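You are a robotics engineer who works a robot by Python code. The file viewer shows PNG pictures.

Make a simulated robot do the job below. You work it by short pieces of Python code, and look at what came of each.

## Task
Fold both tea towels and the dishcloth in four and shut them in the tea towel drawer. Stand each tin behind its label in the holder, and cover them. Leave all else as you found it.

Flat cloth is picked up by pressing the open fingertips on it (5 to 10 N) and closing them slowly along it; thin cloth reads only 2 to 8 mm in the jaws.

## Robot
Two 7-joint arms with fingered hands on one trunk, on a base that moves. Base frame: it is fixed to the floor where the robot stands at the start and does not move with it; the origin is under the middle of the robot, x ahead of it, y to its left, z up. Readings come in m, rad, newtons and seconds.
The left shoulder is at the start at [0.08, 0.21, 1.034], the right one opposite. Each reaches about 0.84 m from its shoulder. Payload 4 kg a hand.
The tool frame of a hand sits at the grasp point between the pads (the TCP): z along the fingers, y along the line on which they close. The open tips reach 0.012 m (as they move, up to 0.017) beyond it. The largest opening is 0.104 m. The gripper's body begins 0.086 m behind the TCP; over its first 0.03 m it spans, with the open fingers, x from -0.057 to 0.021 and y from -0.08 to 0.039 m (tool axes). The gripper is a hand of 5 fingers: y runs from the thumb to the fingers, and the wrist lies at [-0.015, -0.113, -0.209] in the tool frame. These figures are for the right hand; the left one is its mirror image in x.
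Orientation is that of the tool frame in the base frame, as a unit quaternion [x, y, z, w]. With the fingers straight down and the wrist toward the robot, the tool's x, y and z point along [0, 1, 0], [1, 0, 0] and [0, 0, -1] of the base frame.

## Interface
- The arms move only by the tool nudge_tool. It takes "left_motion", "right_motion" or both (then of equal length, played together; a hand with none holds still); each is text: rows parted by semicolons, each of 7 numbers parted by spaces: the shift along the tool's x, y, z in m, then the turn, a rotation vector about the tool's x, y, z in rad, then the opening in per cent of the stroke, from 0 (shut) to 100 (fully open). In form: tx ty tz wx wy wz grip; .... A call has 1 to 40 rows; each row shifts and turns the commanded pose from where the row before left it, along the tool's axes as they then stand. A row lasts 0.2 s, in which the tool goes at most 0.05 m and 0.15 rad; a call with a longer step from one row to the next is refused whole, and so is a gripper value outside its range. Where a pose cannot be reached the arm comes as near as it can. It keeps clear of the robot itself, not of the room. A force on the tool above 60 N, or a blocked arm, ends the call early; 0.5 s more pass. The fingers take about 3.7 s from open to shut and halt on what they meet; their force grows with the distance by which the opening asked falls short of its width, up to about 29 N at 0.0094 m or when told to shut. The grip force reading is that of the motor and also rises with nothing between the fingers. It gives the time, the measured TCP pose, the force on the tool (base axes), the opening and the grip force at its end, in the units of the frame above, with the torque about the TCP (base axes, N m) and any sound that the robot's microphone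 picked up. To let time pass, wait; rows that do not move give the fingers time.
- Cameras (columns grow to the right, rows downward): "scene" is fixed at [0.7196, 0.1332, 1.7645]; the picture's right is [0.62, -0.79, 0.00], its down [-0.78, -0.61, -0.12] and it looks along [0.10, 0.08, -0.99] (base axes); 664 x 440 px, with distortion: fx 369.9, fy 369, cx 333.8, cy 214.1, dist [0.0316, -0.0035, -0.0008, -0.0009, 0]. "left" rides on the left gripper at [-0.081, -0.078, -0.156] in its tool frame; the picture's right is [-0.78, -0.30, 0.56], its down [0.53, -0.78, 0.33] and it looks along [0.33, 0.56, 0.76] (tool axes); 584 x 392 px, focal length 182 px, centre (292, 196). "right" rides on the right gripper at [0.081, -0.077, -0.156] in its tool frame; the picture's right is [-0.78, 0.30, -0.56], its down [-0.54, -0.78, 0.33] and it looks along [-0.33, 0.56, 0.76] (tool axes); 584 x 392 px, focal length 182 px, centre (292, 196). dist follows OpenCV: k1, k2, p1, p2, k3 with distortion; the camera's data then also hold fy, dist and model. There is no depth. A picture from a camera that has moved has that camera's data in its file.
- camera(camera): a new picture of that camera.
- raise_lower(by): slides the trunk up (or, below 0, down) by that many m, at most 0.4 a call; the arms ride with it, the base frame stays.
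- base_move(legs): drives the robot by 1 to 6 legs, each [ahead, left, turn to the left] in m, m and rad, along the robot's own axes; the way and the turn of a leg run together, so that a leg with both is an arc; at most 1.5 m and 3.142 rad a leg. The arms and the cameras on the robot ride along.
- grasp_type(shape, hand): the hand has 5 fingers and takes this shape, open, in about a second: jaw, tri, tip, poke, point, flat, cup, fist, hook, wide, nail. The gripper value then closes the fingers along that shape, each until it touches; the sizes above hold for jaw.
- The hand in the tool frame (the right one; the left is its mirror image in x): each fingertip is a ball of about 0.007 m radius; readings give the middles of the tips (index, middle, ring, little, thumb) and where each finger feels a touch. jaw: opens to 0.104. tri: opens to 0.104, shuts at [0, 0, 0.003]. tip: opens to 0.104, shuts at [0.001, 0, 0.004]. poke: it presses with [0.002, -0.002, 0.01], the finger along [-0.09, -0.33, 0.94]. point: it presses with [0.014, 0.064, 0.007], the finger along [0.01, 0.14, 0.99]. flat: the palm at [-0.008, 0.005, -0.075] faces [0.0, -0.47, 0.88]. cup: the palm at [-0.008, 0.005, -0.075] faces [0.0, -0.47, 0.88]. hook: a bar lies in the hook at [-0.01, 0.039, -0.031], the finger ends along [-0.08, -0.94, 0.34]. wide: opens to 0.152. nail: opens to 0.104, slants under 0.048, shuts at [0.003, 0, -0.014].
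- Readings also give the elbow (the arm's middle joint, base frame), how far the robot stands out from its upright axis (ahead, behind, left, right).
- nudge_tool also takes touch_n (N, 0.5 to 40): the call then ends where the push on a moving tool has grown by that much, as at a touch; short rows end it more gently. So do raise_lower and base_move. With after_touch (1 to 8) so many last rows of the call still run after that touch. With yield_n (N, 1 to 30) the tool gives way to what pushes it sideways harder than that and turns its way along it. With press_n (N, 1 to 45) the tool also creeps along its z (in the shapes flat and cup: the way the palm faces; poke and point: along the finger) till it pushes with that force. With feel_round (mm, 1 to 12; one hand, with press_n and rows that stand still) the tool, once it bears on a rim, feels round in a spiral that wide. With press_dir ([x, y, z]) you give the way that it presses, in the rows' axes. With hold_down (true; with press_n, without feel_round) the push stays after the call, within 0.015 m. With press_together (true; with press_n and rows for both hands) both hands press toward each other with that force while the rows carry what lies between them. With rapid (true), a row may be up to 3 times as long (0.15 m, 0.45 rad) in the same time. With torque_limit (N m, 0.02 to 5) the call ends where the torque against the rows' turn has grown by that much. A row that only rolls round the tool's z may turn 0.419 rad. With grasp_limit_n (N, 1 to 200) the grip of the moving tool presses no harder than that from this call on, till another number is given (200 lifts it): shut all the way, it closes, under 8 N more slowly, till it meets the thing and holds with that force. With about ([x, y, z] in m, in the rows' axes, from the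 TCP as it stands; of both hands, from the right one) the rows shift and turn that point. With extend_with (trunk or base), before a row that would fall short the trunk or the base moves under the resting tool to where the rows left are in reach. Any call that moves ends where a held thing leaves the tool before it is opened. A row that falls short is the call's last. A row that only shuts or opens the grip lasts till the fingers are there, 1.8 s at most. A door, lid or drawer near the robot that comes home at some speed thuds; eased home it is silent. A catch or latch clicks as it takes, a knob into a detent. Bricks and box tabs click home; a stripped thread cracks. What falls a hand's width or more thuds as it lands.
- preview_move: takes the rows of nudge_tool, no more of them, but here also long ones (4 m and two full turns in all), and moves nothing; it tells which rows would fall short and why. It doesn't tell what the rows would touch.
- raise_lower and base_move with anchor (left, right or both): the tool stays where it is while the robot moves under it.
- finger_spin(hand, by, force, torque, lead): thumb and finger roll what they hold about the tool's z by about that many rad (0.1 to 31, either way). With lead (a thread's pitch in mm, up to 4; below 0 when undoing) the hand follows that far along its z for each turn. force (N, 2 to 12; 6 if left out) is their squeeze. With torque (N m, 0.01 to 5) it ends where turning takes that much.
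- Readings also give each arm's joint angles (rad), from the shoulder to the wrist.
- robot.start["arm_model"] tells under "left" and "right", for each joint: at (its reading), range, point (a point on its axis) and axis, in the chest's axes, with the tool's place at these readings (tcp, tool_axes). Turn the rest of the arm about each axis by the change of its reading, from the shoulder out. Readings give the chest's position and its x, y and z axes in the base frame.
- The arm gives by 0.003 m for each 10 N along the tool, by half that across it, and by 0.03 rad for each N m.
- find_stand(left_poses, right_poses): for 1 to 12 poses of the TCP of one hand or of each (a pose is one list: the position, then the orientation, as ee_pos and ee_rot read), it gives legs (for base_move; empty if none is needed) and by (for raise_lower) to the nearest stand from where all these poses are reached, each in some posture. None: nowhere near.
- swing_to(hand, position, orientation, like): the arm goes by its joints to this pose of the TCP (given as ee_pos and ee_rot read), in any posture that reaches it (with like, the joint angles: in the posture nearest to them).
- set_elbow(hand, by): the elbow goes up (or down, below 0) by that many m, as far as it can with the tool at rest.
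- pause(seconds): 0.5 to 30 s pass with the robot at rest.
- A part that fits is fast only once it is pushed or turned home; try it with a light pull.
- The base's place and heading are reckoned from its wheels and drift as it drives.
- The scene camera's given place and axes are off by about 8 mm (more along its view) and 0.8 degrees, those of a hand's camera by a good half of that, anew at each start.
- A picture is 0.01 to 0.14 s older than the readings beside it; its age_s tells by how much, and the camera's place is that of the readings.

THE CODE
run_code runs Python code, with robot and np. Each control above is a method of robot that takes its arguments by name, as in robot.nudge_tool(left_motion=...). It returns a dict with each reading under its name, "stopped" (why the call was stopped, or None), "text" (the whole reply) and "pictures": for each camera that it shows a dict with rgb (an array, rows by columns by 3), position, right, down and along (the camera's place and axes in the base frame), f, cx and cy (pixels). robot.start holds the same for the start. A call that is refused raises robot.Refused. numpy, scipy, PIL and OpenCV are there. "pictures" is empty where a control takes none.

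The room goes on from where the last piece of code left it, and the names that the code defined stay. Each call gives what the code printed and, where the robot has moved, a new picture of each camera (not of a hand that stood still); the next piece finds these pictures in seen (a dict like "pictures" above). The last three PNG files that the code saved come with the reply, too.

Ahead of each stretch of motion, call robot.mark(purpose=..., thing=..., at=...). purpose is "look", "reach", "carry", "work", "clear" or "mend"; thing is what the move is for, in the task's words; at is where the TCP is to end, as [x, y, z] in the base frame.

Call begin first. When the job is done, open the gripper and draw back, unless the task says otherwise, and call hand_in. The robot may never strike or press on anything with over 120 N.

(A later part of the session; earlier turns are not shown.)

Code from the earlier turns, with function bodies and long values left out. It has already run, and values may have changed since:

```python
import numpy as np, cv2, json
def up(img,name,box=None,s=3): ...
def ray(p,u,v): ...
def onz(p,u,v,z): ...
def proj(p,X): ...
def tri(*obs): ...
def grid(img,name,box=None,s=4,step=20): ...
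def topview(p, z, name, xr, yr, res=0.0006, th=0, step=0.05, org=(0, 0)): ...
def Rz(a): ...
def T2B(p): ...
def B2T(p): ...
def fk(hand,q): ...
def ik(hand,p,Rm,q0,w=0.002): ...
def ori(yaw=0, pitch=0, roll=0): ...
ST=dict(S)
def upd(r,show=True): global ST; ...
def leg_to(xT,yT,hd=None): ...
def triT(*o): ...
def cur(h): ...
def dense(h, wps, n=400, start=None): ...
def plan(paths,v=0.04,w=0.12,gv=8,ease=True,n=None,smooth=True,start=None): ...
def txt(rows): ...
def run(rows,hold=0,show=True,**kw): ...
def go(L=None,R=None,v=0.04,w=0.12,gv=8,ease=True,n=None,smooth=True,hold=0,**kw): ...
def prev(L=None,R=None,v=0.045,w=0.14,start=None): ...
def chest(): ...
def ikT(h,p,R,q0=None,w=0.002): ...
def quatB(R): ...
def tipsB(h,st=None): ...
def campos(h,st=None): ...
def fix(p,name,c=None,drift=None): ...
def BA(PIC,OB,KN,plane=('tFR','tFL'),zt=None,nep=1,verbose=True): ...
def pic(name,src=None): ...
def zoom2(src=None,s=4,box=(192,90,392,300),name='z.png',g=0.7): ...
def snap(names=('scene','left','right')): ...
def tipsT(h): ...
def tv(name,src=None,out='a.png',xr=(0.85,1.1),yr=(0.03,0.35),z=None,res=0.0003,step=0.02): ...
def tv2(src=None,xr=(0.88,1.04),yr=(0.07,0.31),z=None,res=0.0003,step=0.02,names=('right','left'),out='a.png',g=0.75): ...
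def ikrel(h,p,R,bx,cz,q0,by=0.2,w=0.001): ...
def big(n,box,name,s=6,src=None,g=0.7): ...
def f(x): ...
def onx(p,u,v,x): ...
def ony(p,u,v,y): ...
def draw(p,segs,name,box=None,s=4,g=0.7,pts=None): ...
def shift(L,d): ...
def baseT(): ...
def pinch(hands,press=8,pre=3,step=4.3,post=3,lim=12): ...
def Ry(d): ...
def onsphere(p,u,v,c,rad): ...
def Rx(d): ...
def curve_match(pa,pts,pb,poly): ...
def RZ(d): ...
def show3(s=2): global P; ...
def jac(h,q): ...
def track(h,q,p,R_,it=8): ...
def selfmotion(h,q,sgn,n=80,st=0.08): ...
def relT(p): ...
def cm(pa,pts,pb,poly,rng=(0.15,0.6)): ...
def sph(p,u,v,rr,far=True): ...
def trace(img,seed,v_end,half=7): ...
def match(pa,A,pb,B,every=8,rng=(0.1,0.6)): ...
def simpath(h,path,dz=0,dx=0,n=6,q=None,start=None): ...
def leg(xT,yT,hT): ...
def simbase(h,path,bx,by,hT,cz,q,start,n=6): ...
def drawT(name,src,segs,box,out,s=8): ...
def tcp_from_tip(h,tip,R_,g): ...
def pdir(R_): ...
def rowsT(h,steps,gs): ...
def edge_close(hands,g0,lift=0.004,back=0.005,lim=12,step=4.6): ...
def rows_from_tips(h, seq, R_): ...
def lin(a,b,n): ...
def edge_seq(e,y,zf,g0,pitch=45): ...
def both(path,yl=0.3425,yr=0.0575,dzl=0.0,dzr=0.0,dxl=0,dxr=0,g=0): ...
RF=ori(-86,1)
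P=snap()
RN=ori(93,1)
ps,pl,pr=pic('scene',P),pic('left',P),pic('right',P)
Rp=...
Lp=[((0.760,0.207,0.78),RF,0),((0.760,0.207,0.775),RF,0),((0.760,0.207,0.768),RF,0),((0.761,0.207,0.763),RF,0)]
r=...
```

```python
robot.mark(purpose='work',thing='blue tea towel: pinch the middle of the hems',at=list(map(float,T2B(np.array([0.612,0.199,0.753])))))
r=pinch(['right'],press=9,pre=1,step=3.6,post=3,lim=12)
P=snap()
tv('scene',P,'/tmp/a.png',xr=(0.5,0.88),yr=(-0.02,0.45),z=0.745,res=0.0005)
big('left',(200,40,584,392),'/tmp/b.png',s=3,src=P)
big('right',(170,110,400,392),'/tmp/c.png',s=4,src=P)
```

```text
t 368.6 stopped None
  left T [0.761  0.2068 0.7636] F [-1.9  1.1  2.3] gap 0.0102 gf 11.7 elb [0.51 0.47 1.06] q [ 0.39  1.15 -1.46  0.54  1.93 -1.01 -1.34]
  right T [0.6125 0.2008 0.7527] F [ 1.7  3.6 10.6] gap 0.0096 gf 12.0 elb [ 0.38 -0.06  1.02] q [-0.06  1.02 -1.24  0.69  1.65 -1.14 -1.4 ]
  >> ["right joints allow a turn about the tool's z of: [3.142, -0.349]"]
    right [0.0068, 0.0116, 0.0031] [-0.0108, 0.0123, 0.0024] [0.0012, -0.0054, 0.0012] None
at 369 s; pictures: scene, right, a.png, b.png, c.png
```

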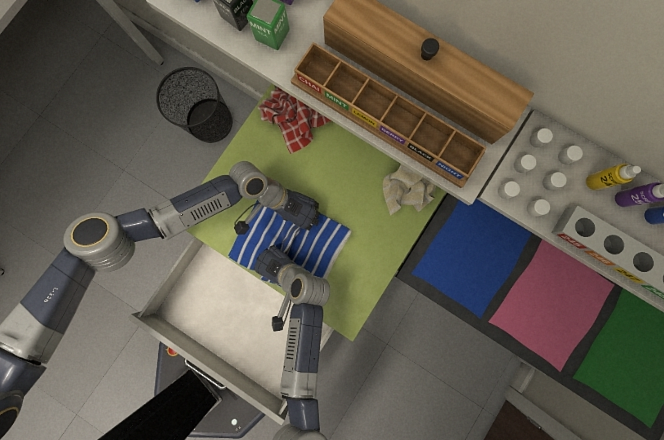

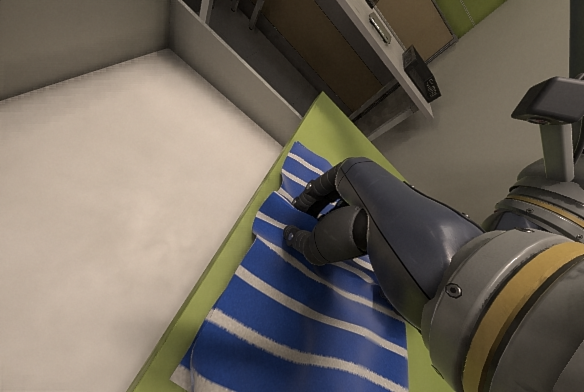

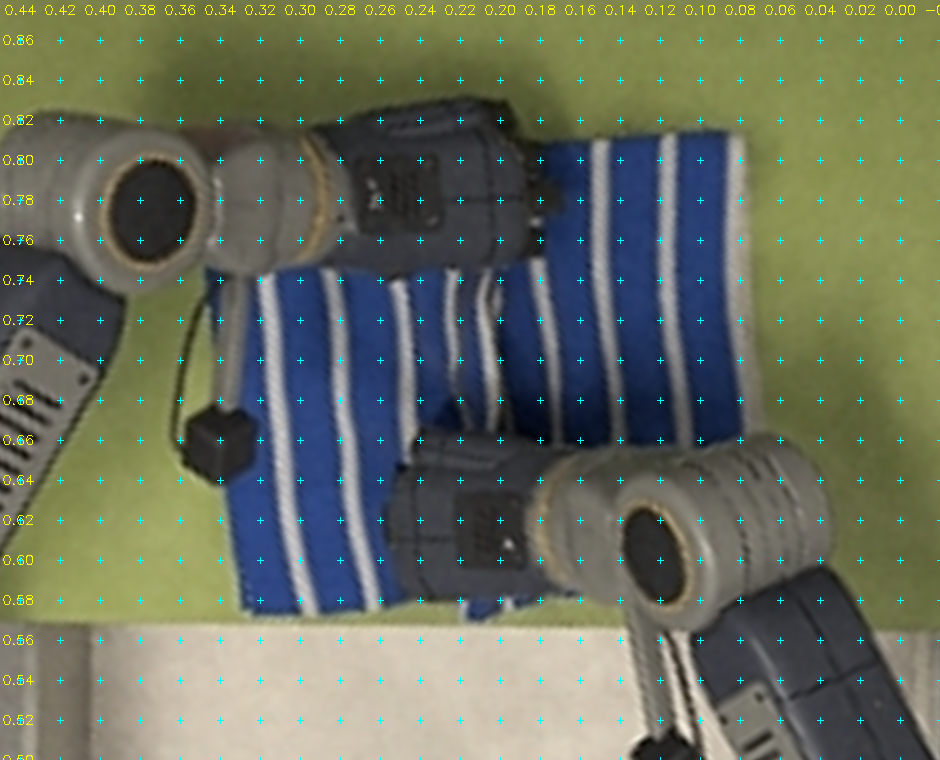

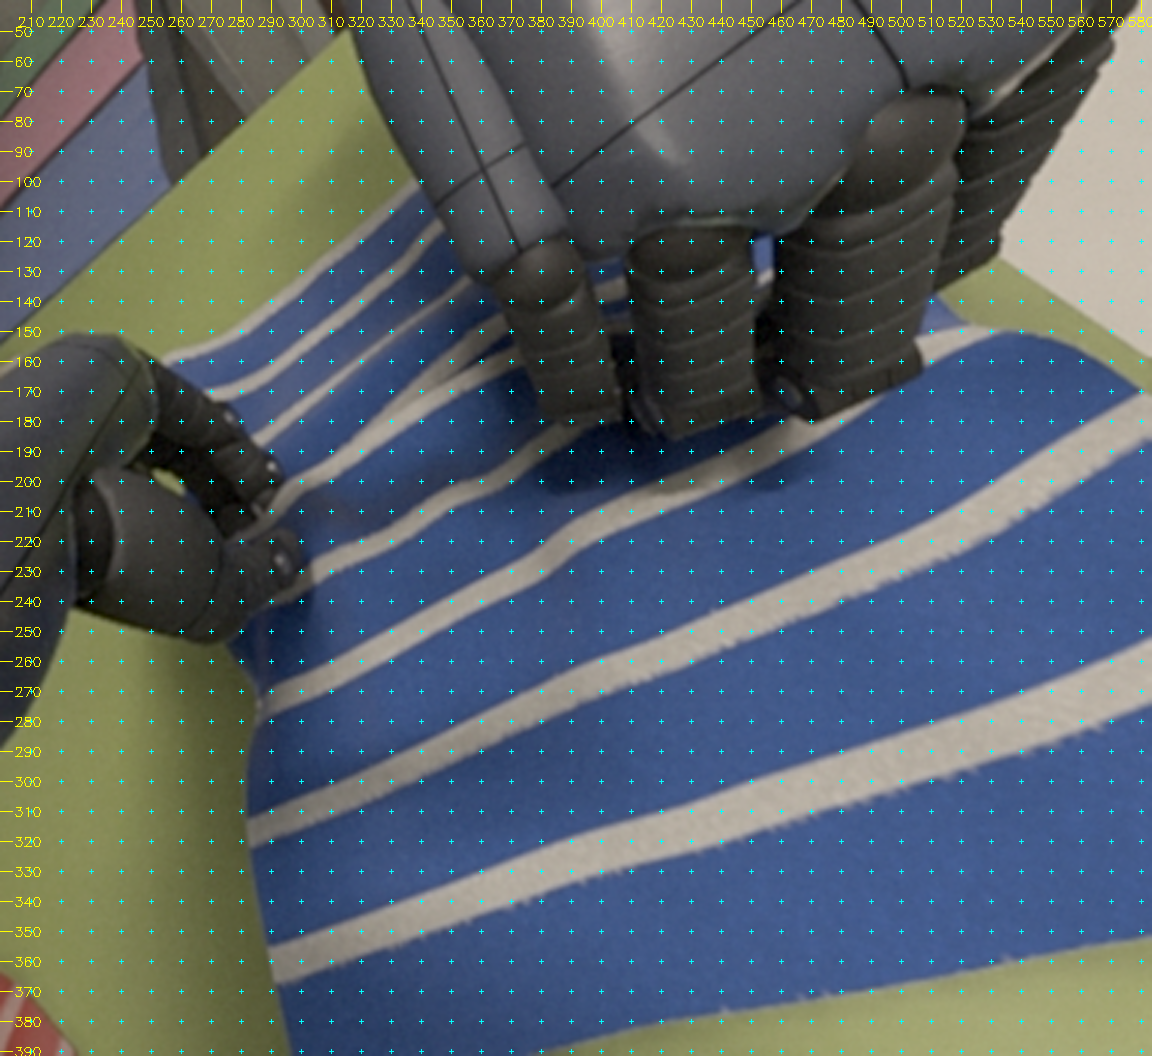

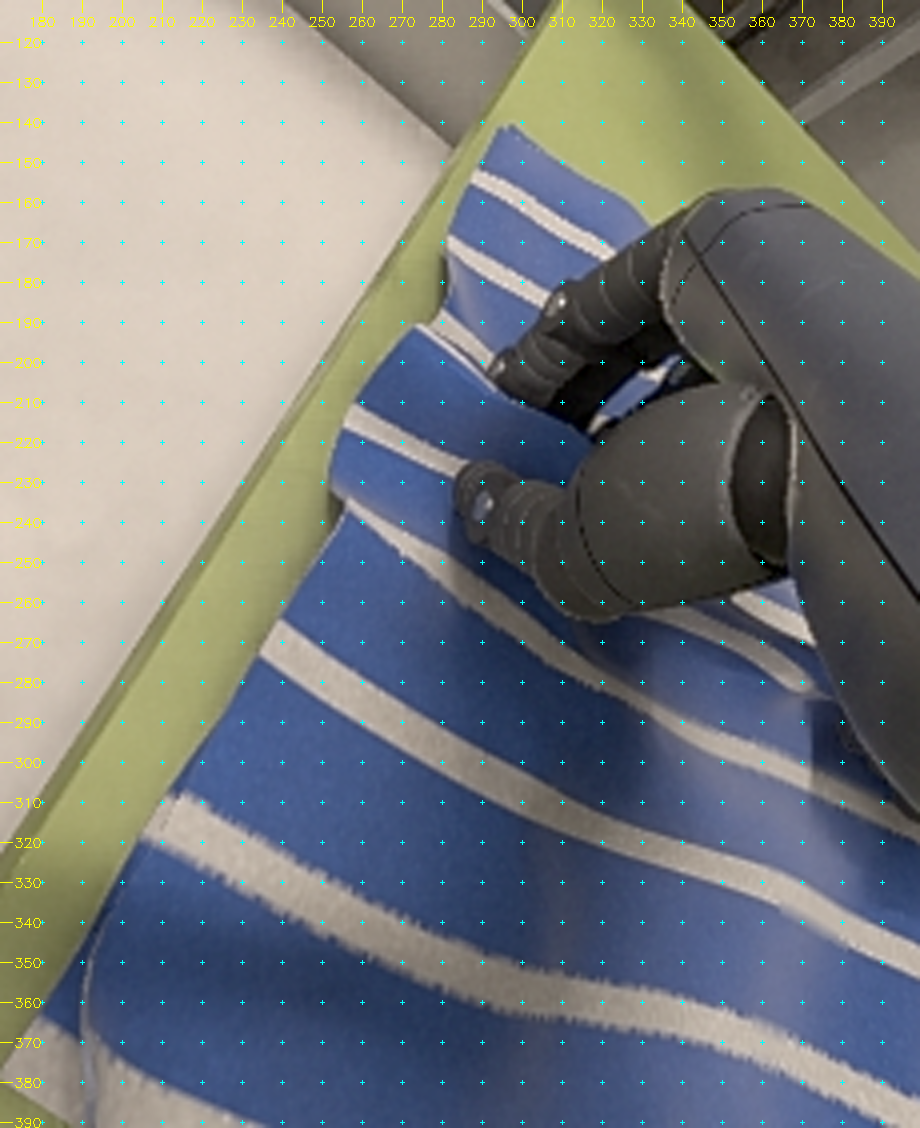

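```python
robot.mark(purpose='carry',thing='blue tea towel: second fold',at=list(map(float,T2B(np.array([0.612,0.2,0.805])))))
r=go(L=[((0.760,0.207,0.812),RF,0)],R=[((0.612,0.200,0.808),RN,0)],v=0.011,hold=1)
P=snap()
tv('scene',P,'/tmp/a.png',xr=(0.5,0.88),yr=(-0.02,0.45),z=0.745,res=0.0005)
big('left',(200,40,584,392),'/tmp/b.png',s=3,src=P)
big('right',(170,110,400,392),'/tmp/c.png',s=4,src=P)
```

```text
t 371.7 stopped None
  left T [0.7605 0.2078 0.8116] F [-1.1 -0.3 -0.9] gap 0.0102 gf 12.2 elb [0.52 0.49 1.08] q [ 0.46  1.23 -1.5   0.7   1.92 -1.04 -1.21]
  right T [0.6107 0.1996 0.8036] F [-0.2  2.4  0.4] gap 0.0061 gf 12.2 elb [ 0.38 -0.08  1.03] q [ 0.01  1.07 -1.24  0.87  1.61 -1.21 -1.25]
  >> ["left joints allow a turn about the tool's z of: [0.349, -0.524]", "right joints allow a turn about the tool's z of: [3.316, -0.698]"]
at 372 s; pictures: scene, right, left, a.png, b.png, c.png
```

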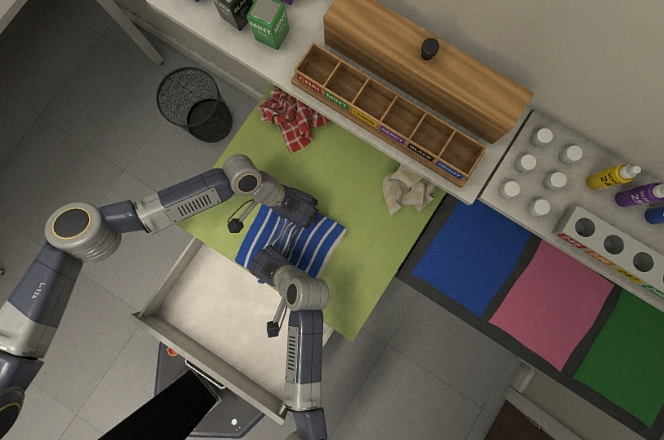

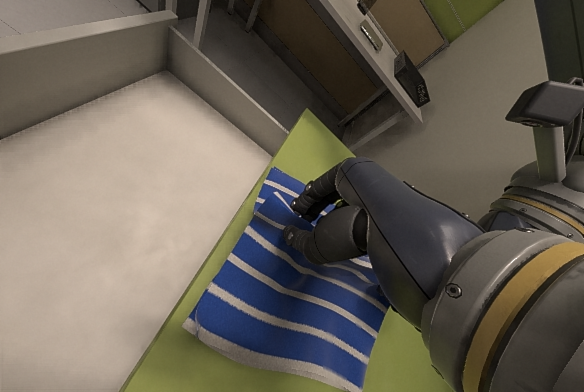

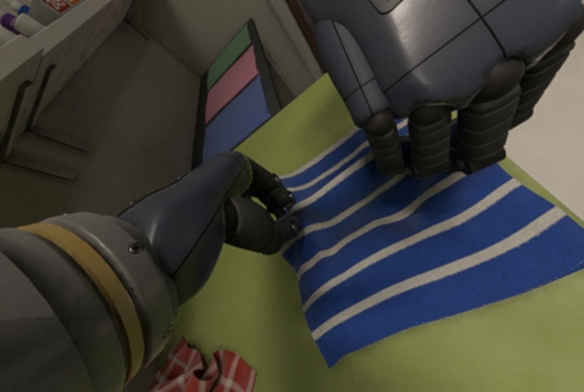

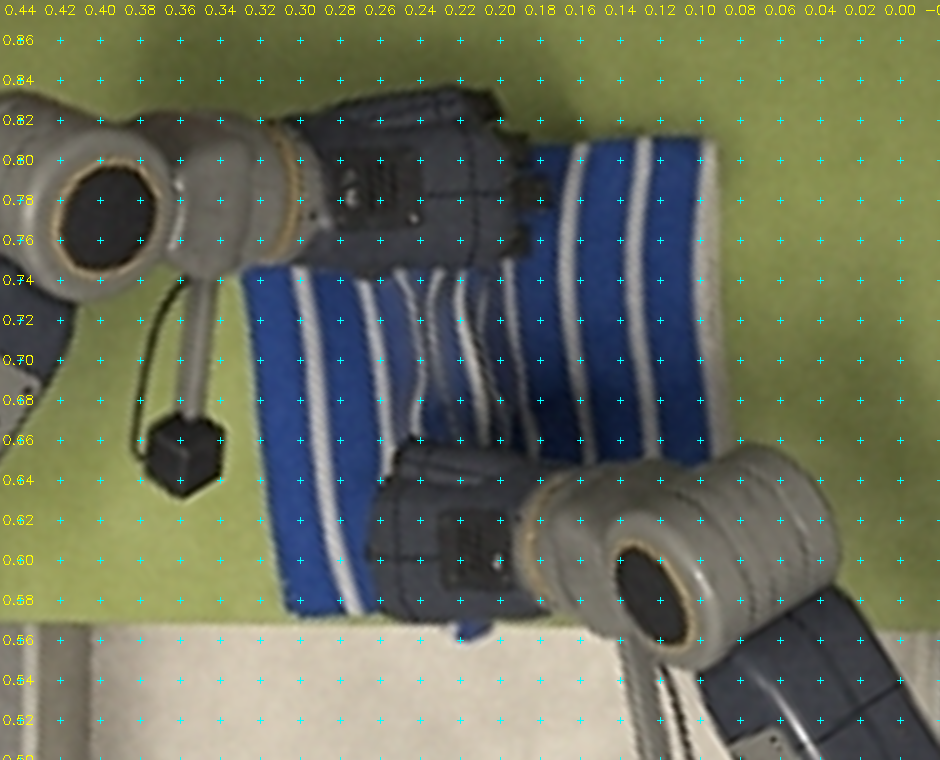

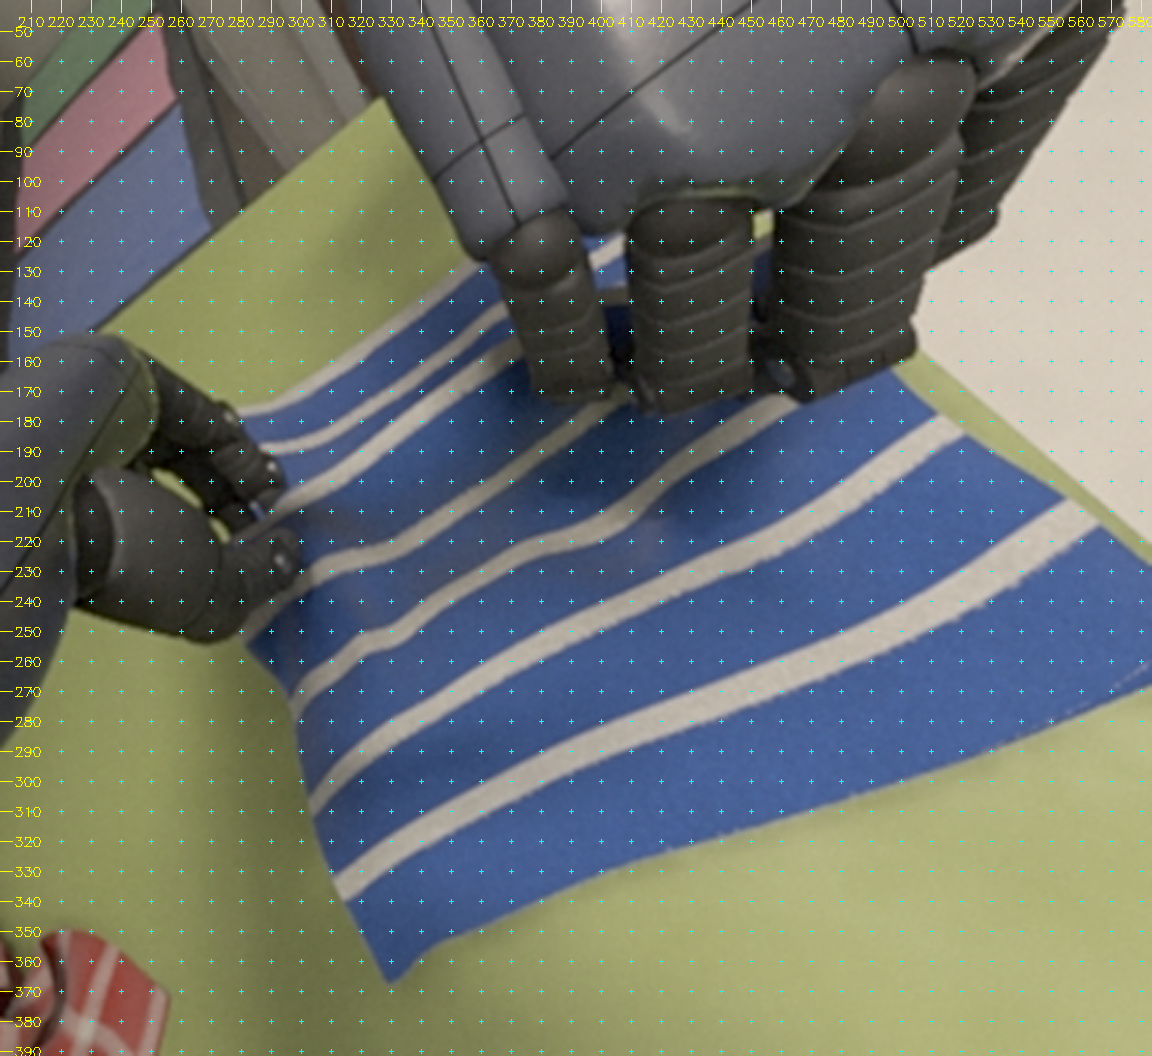

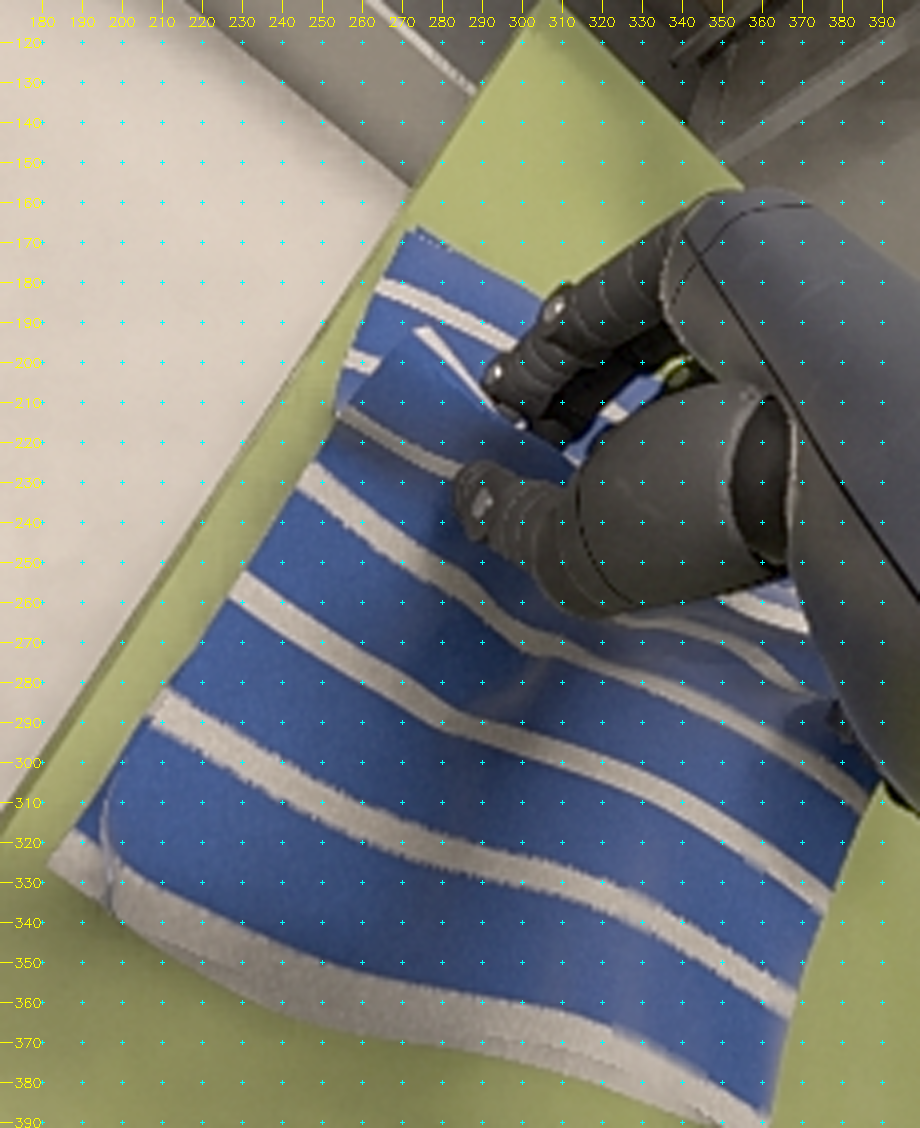

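```python
Lp=[((0.755,0.207,0.87),RF,0),((0.745,0.207,0.915),ori(-88,1),0)]
Rp=[((0.606,0.200,0.868),RN,0),((0.596,0.203,0.914),ori(92,1),0)]
r=go(L=Lp,R=Rp,v=0.015,hold=1)
show3()
```

```text
t 374.0 stopped None
  left T [0.7447 0.2072 0.9151] F [0.5 0.6 0.4] gap 0.0102 gf 11.9 elb [0.52 0.52 1.13] q [ 0.56  1.4  -1.47  0.92  1.94 -1.17 -1.04]
  right T [0.596  0.2032 0.9142] F [ 1.   0.2 -0.4] gap 0.0061 gf 12.4 elb [ 0.39 -0.11  1.07] q [ 0.09  1.23 -1.23  1.11  1.65 -1.32 -0.97]
  >> ["left joints allow a turn about the tool's z of: [0.698, -1.92]", "right joints allow a turn about the tool's z of: [3.665, -1.047]"]
at 375 s; pictures: scene, right, left, scene.png, left.png, right.png
```

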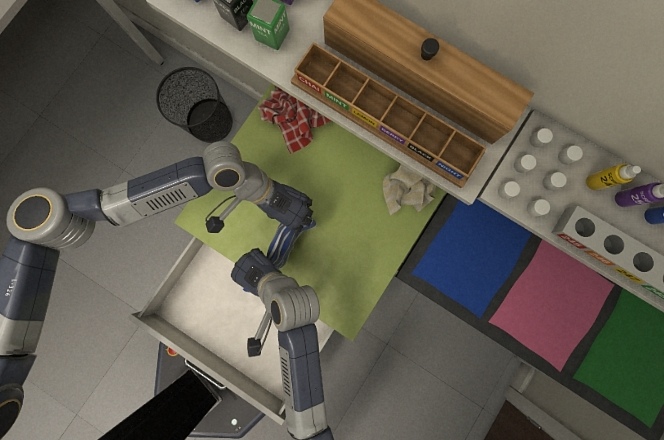

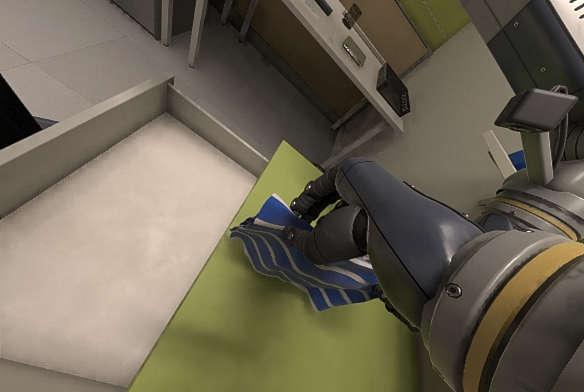

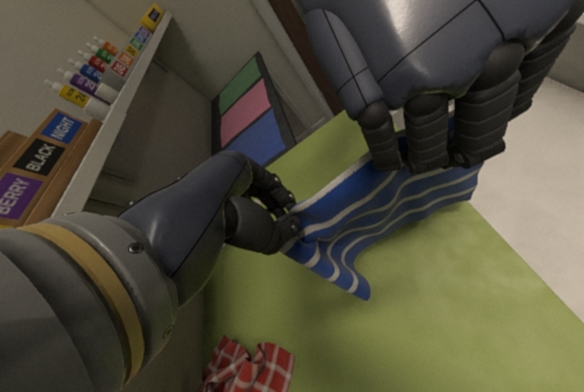

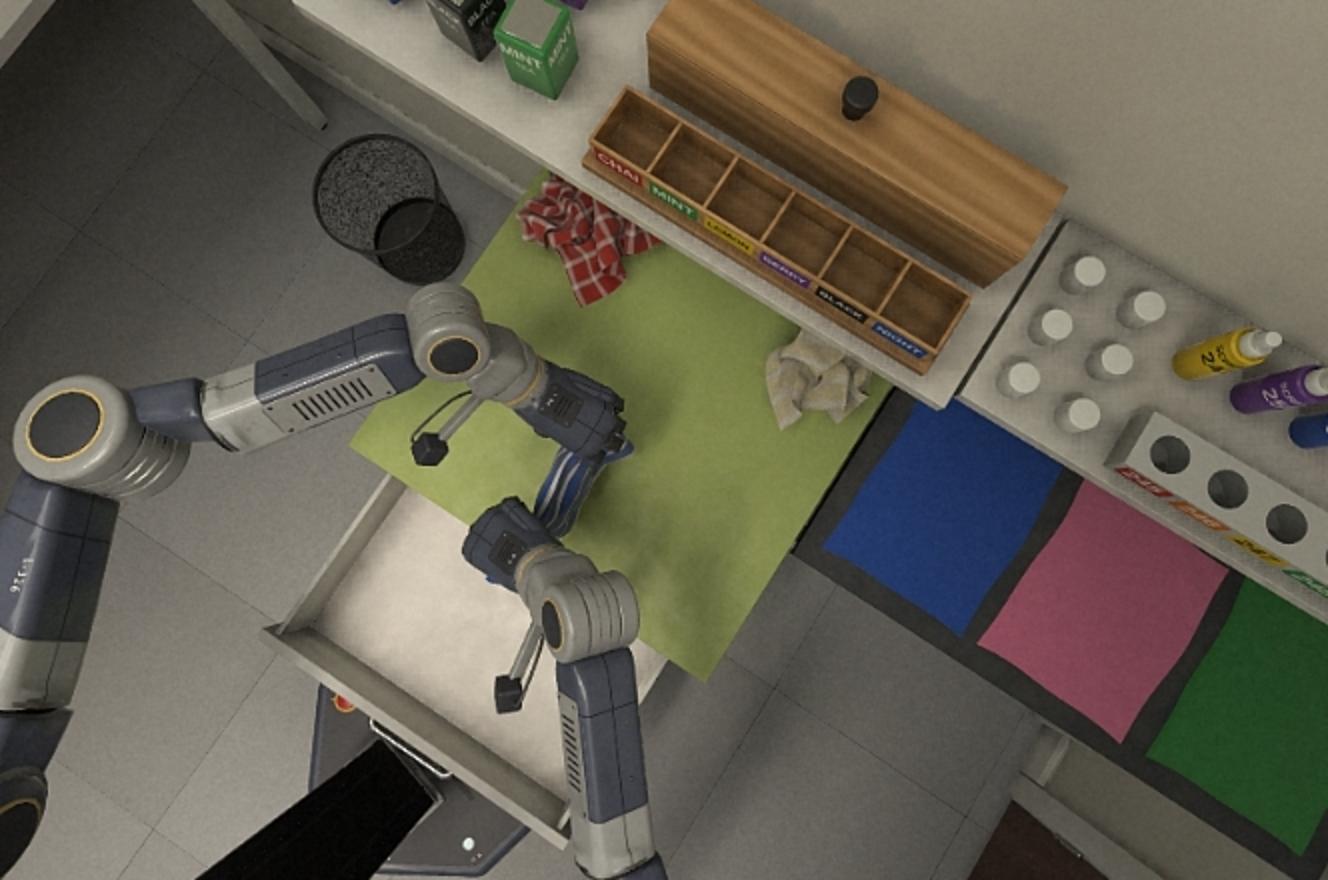

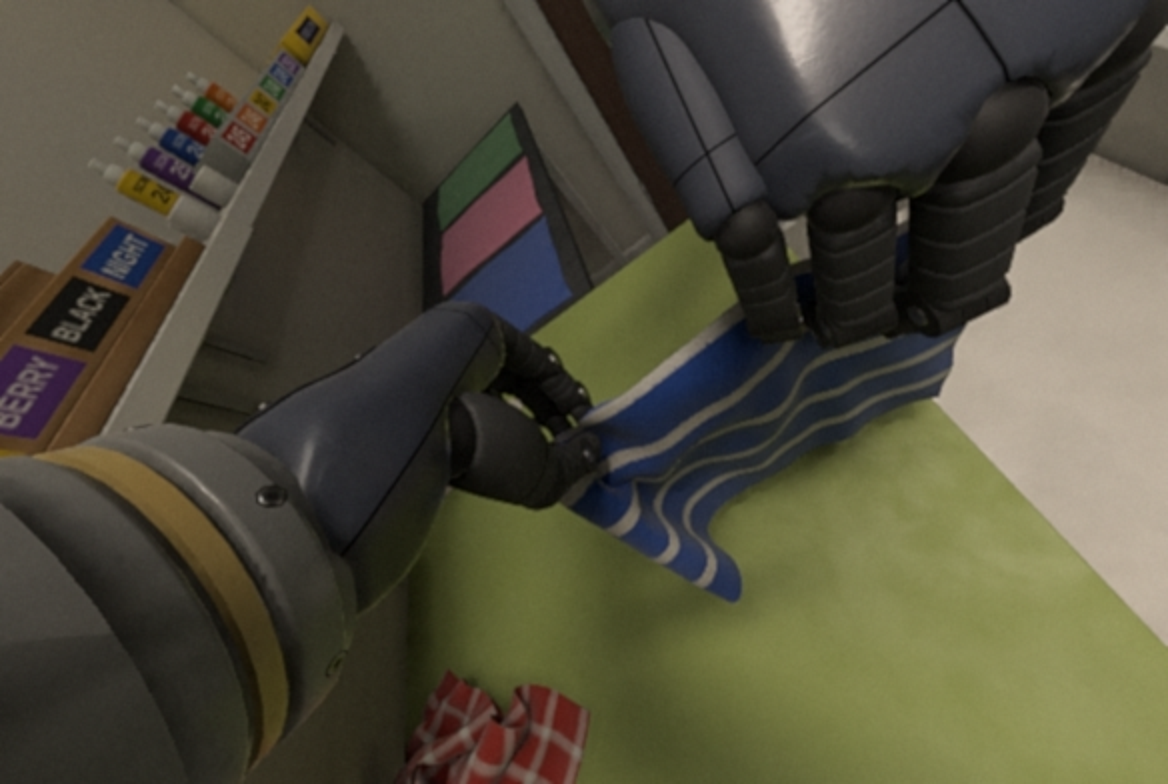

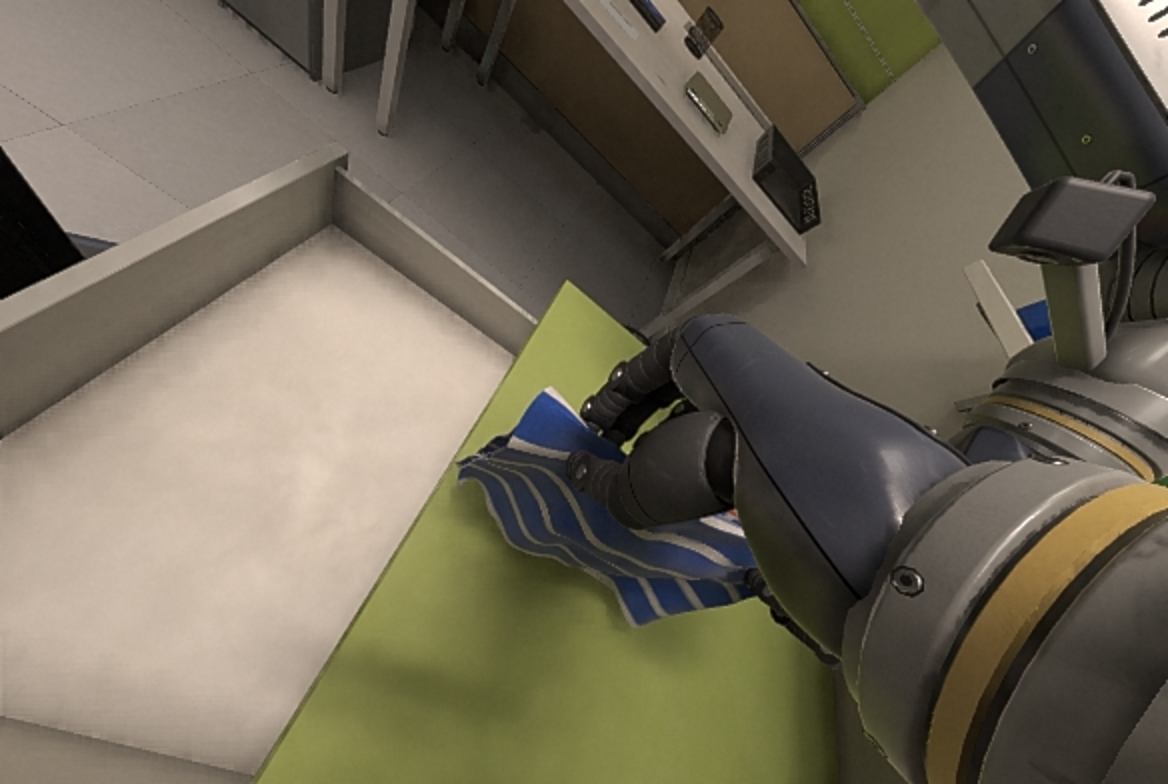

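```python
ps,pl,pr=pic('scene',P),pic('left',P),pic('right',P)
print('floor front-left',B2T(onz(pr,166,112.5,0.616)),'wall top',B2T(onz(pr,168,83.5,0.703)),'panel top inner',B2T(onz(pr,0,165,0.71)),B2T(onz(pr,173,77,0.71)),'table corner',B2T(onz(pr,283.5,140.5,0.741)))
print('scene: right wall',B2T(onz(ps,282,405,0.703)),B2T(onz(ps,331,330,0.703)))
print('left far corner',triT((pl,368.5,300),(ps,268,212)) if 0 else '', 'right far corner',triT((pr,317,313),(ps,317,224)))
def layX(path,xn=0.342,xf=0.491,sg=1,g=0):
    return dict(L=[((xf,y,z),ori(-90,sg*p),g) for y,z,p in path],R=[((xn,y,z),ori(90,-sg*p),g) for y,z,p in path])
LAY=[(0.03,0.90,0),(0.012,0.80,0),(0.018,0.748,4),(0.06,0.725,10),(0.105,0.685,20),(0.14,0.652,28),(0.155,0.640,30)]
A=layX(LAY)
for b in [(-0.03,0.12,-8,1.174),(-0.06,0.08,-10,1.174),(-0.08,0.10,-12,1.174)]:
    print(b)
    st=lambda h:(np.array([b[0],b[1],0])+RZ(b[2]+15.4)@(cur(h)[0]-np.array([0.1136,0.2351,0])),RZ(b[2]+15.4)@cur(h)[1])
    print(st('right')[0])
    print(simbase('left',A['L'],*b,ST['left_joint angles'],st('left'))); print(simbase('right',A['R'],*b,ST['right_joint angles'],st('right')))
```

```text
floor front-left [0.2989 0.4465 0.616 ] wall top [0.2977 0.4504 0.703 ] panel top inner [0.2881 0.1676 0.71  ] [0.2958 0.4683 0.71  ] table corner [0.5697 0.503  0.741 ]
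scene: right wall [ 0.3143 -0.014   0.703 ] [ 0.5512 -0.0206  0.703 ]
left far corner  right far corner (array([0.7772, 0.1655, 0.7649]), [0.0011, 0.0011])
(-0.03, 0.12, -8, 1.174)
[0.4525 0.1505 0.9142]
[[ 0.55  1.41 -1.47  0.9   1.95 -1.17 -1.04]
 [ 0.38  1.4  -1.58  1.23  1.82 -0.99 -0.71]
 [ 0.29  1.22 -1.64  1.06  1.77 -0.85 -0.84]
 [ 0.3   1.07 -1.61  0.96  1.81 -0.79 -1.05]
 [ 0.46  0.95 -1.56  0.95  1.88 -0.82 -1.31]
 [ 0.54  0.79 -1.41  0.75  2.05 -0.97 -1.76]
 [ 0.44  0.75 -1.24  0.39  2.23 -1.2  -2.12]
 [ 0.33  0.78 -1.17  0.15  2.3  -1.31 -2.26]]
[[ 0.09  1.24 -1.22  1.1   1.65 -1.33 -0.98]
 [ 0.7   1.04 -1.38  1.79  1.51 -1.36 -0.73]
 [ 0.82  0.86 -1.57  1.65  1.39 -1.24 -0.98]
 [ 0.77  0.81 -1.64  1.56  1.28 -1.16 -0.98]
 [ 0.55  0.81 -1.64  1.49  1.14 -1.12 -0.79]
 [ 0.2   0.82 -1.6   1.29  1.02 -1.11 -0.59]
 [-0.11  0.85 -1.55  1.03  1.   -1.1  -0.49]
 [-0.23  0.86 -1.53  0.92  1.01 -1.08 -0.48]]
(-0.06, 0.08, -10, 1.174)
[0.4232 0.0936 0.9142]
[[ 0.55  1.41 -1.47  0.9   1.95 -1.17 -1.04]
 [ 0.5   1.39 -1.55  1.19  1.86 -1.05 -0.84]
 [ 0.41  1.21 -1.61  1.02  1.81 -0.92 -0.98]
 [ 0.41  1.07 -1.57  0.91  1.85 -0.87 -1.18]
 [ 0.54  0.96 -1.51  0.87  1.93 -0.92 -1.44]
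 [ 0.57  0.84 -1.36  0.6   2.1  -1.09 -1.86]
 [ 0.23  0.89 -1.13 -0.16  2.34 -1.45 -2.33]
 [ 0.31  0.85 -1.16 -0.06  2.36 -1.44 -2.34]]
[[ 0.09  1.24 -1.22  1.1   1.65 -1.33 -0.98]
 [ 0.47  1.1  -1.34  1.61  1.51 -1.3  -0.72]
 [ 0.55  0.92 -1.49  1.49  1.42 -1.18 -0.93]
 [ 0.48  0.87 -1.54  1.39  1.33 -1.1  -0.95]
 [ 0.26  0.89 -1.55  1.29  1.24 -1.06 -0.78]
 [-0.07  0.93 -1.54  1.04  1.16 -1.04 -0.63]
 [-0.39  0.96 -1.5   0.71  1.19 -1.03 -0.61]
 [-0.53  0.97 -1.46  0.55  1.23 -1.02 -0.64]]
(-0.08, 0.1, -12, 1.174)
[0.4034 0.0967 0.9142]
[[ 0.55  1.41 -1.47  0.9   1.95 -1.17 -1.04]
 [ 0.46  1.39 -1.53  1.09  1.87 -1.06 -0.87]
 [ 0.36  1.21 -1.58  0.92  1.84 -0.93 -1.01]
 [ 0.36  1.08 -1.53  0.8   1.89 -0.88 -1.22]
 [ 0.48  0.98 -1.47  0.77  1.96 -0.93 -1.46]
 [ 0.49  0.86 -1.31  0.49  2.13 -1.1  -1.88]
 [ 0.31  0.88 -1.14  0.01  2.31 -1.36 -2.24]
 [ 0.33  0.85 -1.14  0.01  2.35 -1.38 -2.29]]
[[ 0.09  1.24 -1.22  1.1   1.65 -1.33 -0.98]
 [ 0.42  1.12 -1.31  1.5   1.56 -1.33 -0.82]
 [ 0.49  0.94 -1.43  1.38  1.47 -1.21 -1.03]
 [ 0.42  0.9  -1.48  1.28  1.4  -1.13 -1.05]
 [ 0.22  0.92 -1.5   1.19  1.3  -1.08 -0.9 ]
 [-0.1   0.95 -1.51  0.95  1.23 -1.04 -0.74]
 [-0.42  0.98 -1.48  0.62  1.25 -1.03 -0.72]
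 [-0.56  0.99 -1.45  0.45  1.29 -1.01 -0.76]]
at 375 s; pictures: none, as the robot has not moved
```

```python
robot.mark(purpose='carry',thing='blue tea towel into the drawer',at=list(map(float,T2B(np.array([0.342,0.02,0.79])))))
r=upd(robot.base_move(legs=[leg(-0.03,0.12,-8)])); print(baseT())
A=layX([(0.05,0.895,0),(0.022,0.85,0)],xn=0.342,xf=0.491)
r=prev(**A)
if 'fall short' not in r['text']:
    r=go(**A,v=0.025)
    r=upd(robot.raise_lower(by=-0.06))
    show3()
```

```text
t 377.1 stopped None
  left T [0.5951 0.1703 0.917 ] F [-1.5  0.   0.8] gap 0.0102 gf 12.0 elb [0.34 0.45 1.13] q [ 0.55  1.4  -1.47  0.91  1.94 -1.16 -1.04]
  right T [0.4479 0.1478 0.9154] F [-0.9  2.9 -0.2] gap 0.0061 gf 12.2 elb [ 0.28 -0.18  1.07] q [ 0.09  1.23 -1.22  1.1   1.65 -1.32 -0.98]
(array([-0.0311,  0.1157]), np.float64(-7.93037231460127))
every row is in reach
left fingertips at the last pose, as now bent (base frame): [[0.484, 0.057, 0.846], [0.501, 0.06, 0.846], [0.517, 0.063, 0.849], [0.533, 0.062, 0.861], [0.488, 0.071, 0.849]]
right fingertips at the last pose, as now bent (base frame): [[0.334, 0.066, 0.845], [0.351, 0.066, 0.845], [0.368, 0.064, 0.848], [0.383, 0.066, 0.861], [0.339, 0.049, 0.848]]
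t 380.6 stopped None
  left T [0.4936 0.0248 0.8493] F [-0.9  1.4  0.3] gap 0.0102 gf 12.3 elb [0.35 0.4  1.1 ] q [ 0.35  1.29 -1.61  1.15  1.78 -0.92 -0.79]
  right T [0.3448 0.025  0.8501] F [-0.7  0.9  2. ] gap 0.0061 gf 11.8 elb [ 0.15 -0.3   1.  ] q [ 0.74  0.95 -1.49  1.71  1.43 -1.28 -0.84]
  >> ["left joints allow a turn about the tool's z of: [1.047, -1.92]", "right joints allow a turn about the tool's z of: [2.094, -2.618]"]
t 382.1 stopped None
  left T [0.4929 0.0253 0.7904] F [-0.4  0.   1.3] gap 0.0102 gf 11.8 elb [0.35 0.4  1.04] q [ 0.36  1.29 -1.61  1.16  1.78 -0.92 -0.79]
  right T [0.3449 0.025  0.7908] F [0.1 2.1 0. ] gap 0.0061 gf 12.3 elb [ 0.16 -0.3   0.94] q [ 0.74  0.96 -1.48  1.71  1.43 -1.28 -0.84]
at 383 s; pictures: scene, right, left, scene.png, left.png, right.png
```

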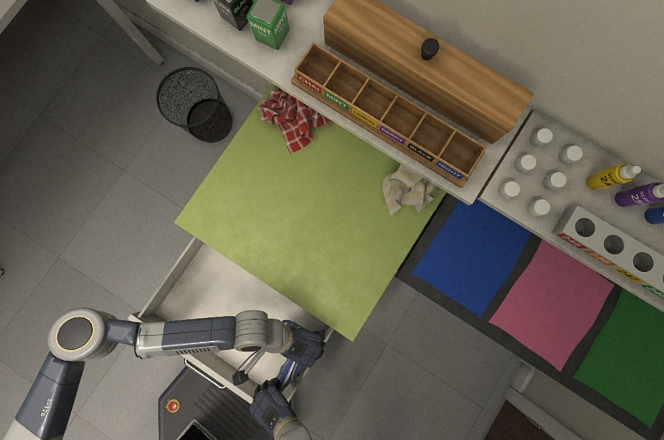

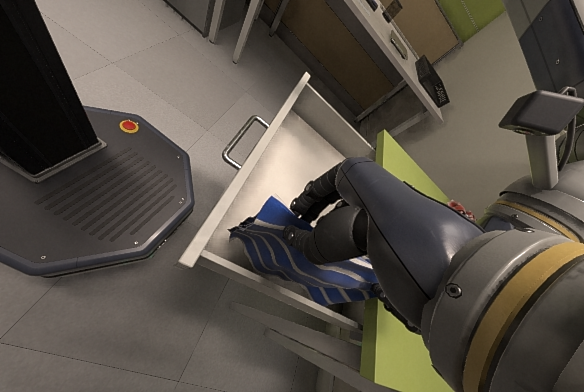

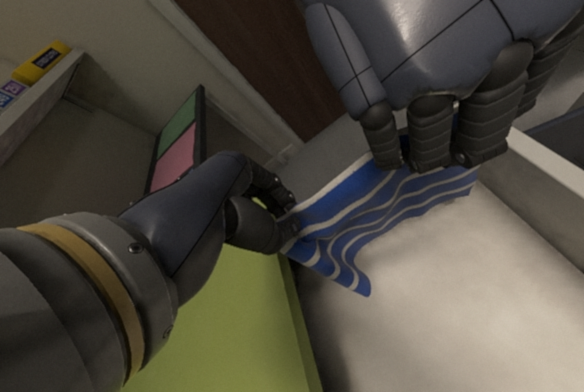

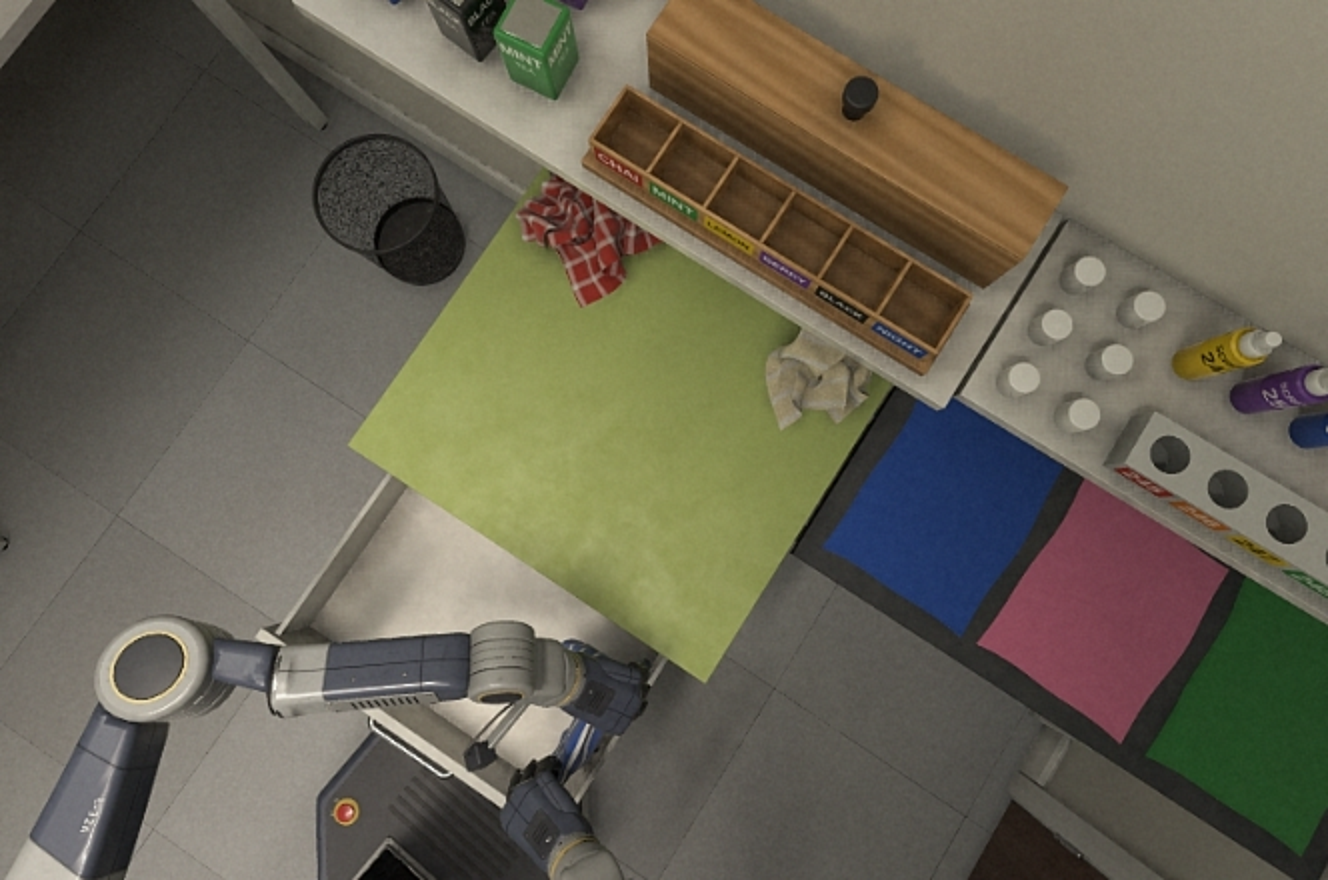

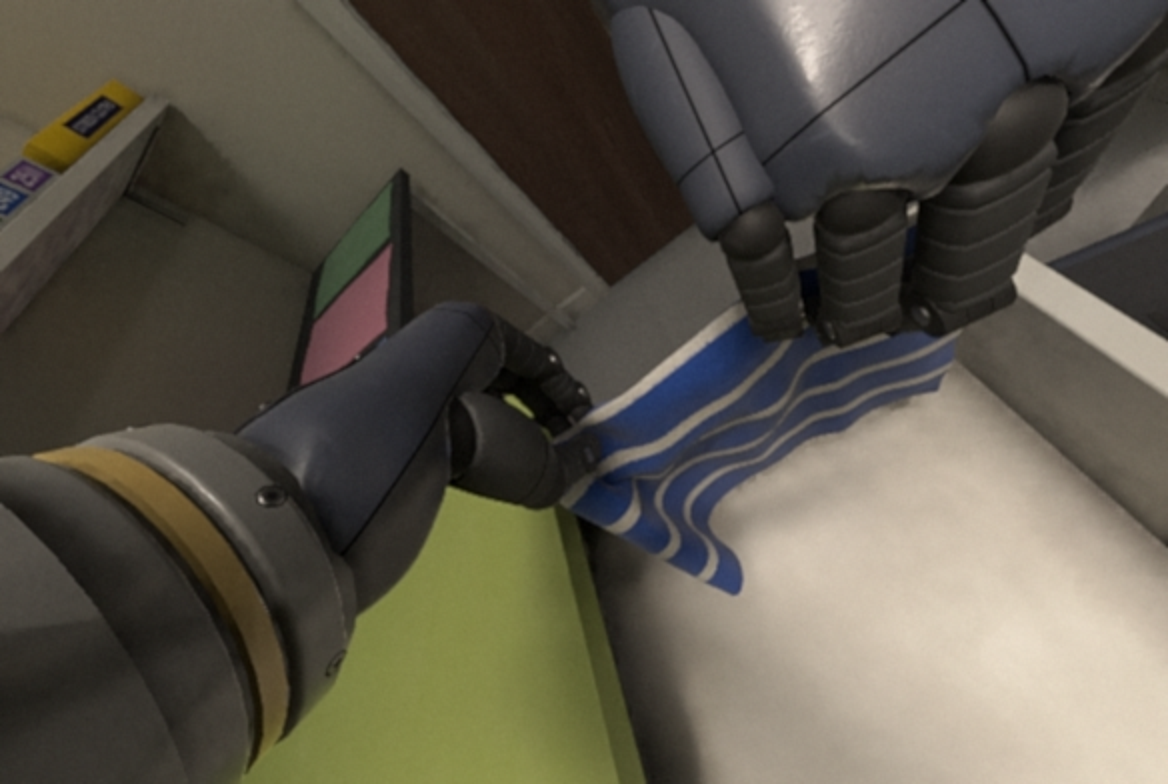

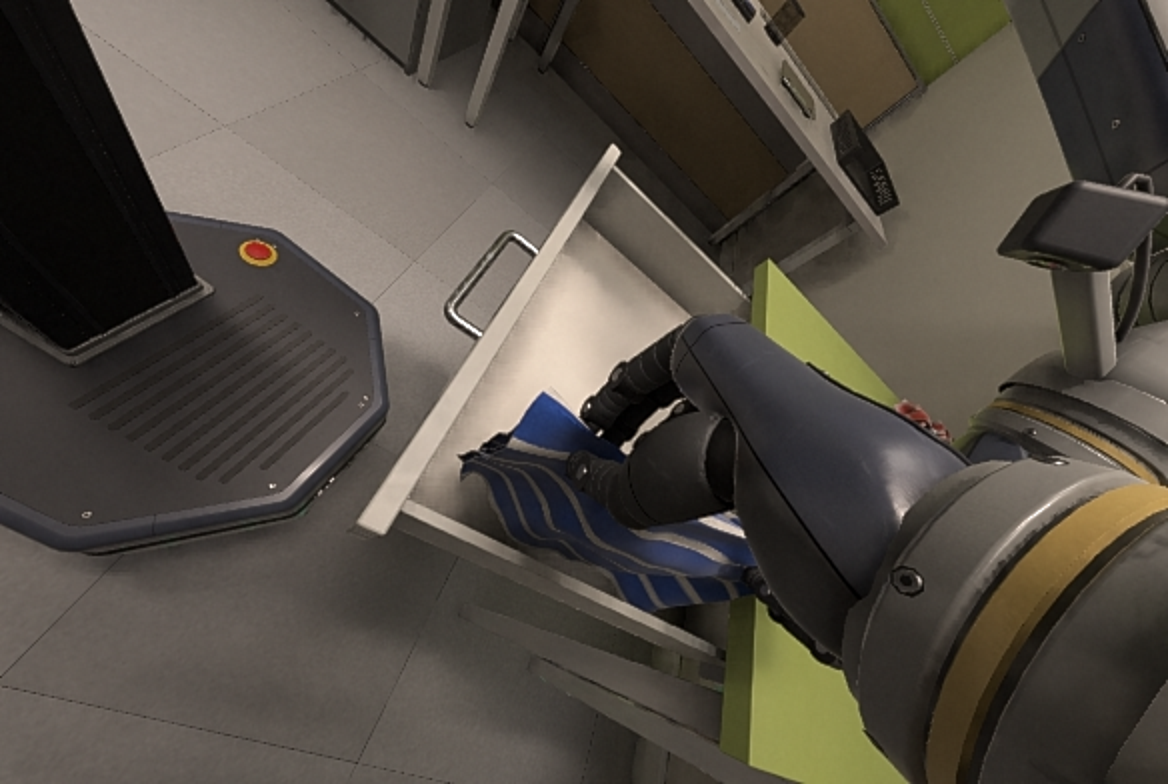

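```python
ps,pl,pr=pic('scene',P),pic('left',P),pic('right',P)
e1=B2T(onz(pr,384,130,0.741)); e2=B2T(onz(pr,374,380,0.741)); print(e1,e2,B2T(onz(pl,280.5,256,0.741)),B2T(onz(pl,310.5,391,0.741)))
print('panel inner',B2T(onz(pr,200,251,0.71)),B2T(onz(pr,309,76,0.71)),'wall',B2T(onz(pr,204,250,0.703)),B2T(onz(pr,361,325,0.703)))
LAY=[(0.022,0.752,3),(0.05,0.733,8),(0.09,0.70,16),(0.125,0.668,24),(0.15,0.648,28),(0.162,0.640,28)]
A=layX(LAY,xn=0.342,xf=0.490)
r=prev(**A); print(np.round(simpath('left',A['L']),2))
```

```text
[0.5606 0.4938 0.741 ] [ 0.5537 -0.0776  0.741 ] [0.5512 0.0351 0.741 ] [0.5574 0.1663 0.741 ]
panel inner [ 0.2828 -0.018   0.71  ] [0.2898 0.4667 0.71  ] wall [ 0.2867 -0.0143  0.703 ] [ 0.5688 -0.0192  0.703 ]
every row is in reach
left fingertips at the last pose, as now bent (base frame): [[0.47, 0.194, 0.642], [0.487, 0.196, 0.641], [0.502, 0.2, 0.643], [0.518, 0.206, 0.654], [0.474, 0.208, 0.638]]
right fingertips at the last pose, as now bent (base frame): [[0.319, 0.199, 0.63], [0.336, 0.2, 0.631], [0.354, 0.199, 0.635], [0.368, 0.207, 0.647], [0.326, 0.186, 0.641]]
[[ 0.36  1.29 -1.61  1.15  1.79 -0.92 -0.8 ]
 [ 0.36  1.19 -1.61  1.1   1.79 -0.85 -0.9 ]
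 [ 0.48  1.09 -1.59  1.11  1.83 -0.85 -1.08]
 [ 0.62  0.93 -1.52  1.04  1.94 -0.91 -1.41]
 [ 0.67  0.81 -1.42  0.86  2.07 -1.05 -1.74]
 [ 0.66  0.78 -1.35  0.7   2.14 -1.16 -1.92]
 [ 0.66  0.78 -1.34  0.65  2.15 -1.19 -1.96]]
at 383 s; pictures: scene
```

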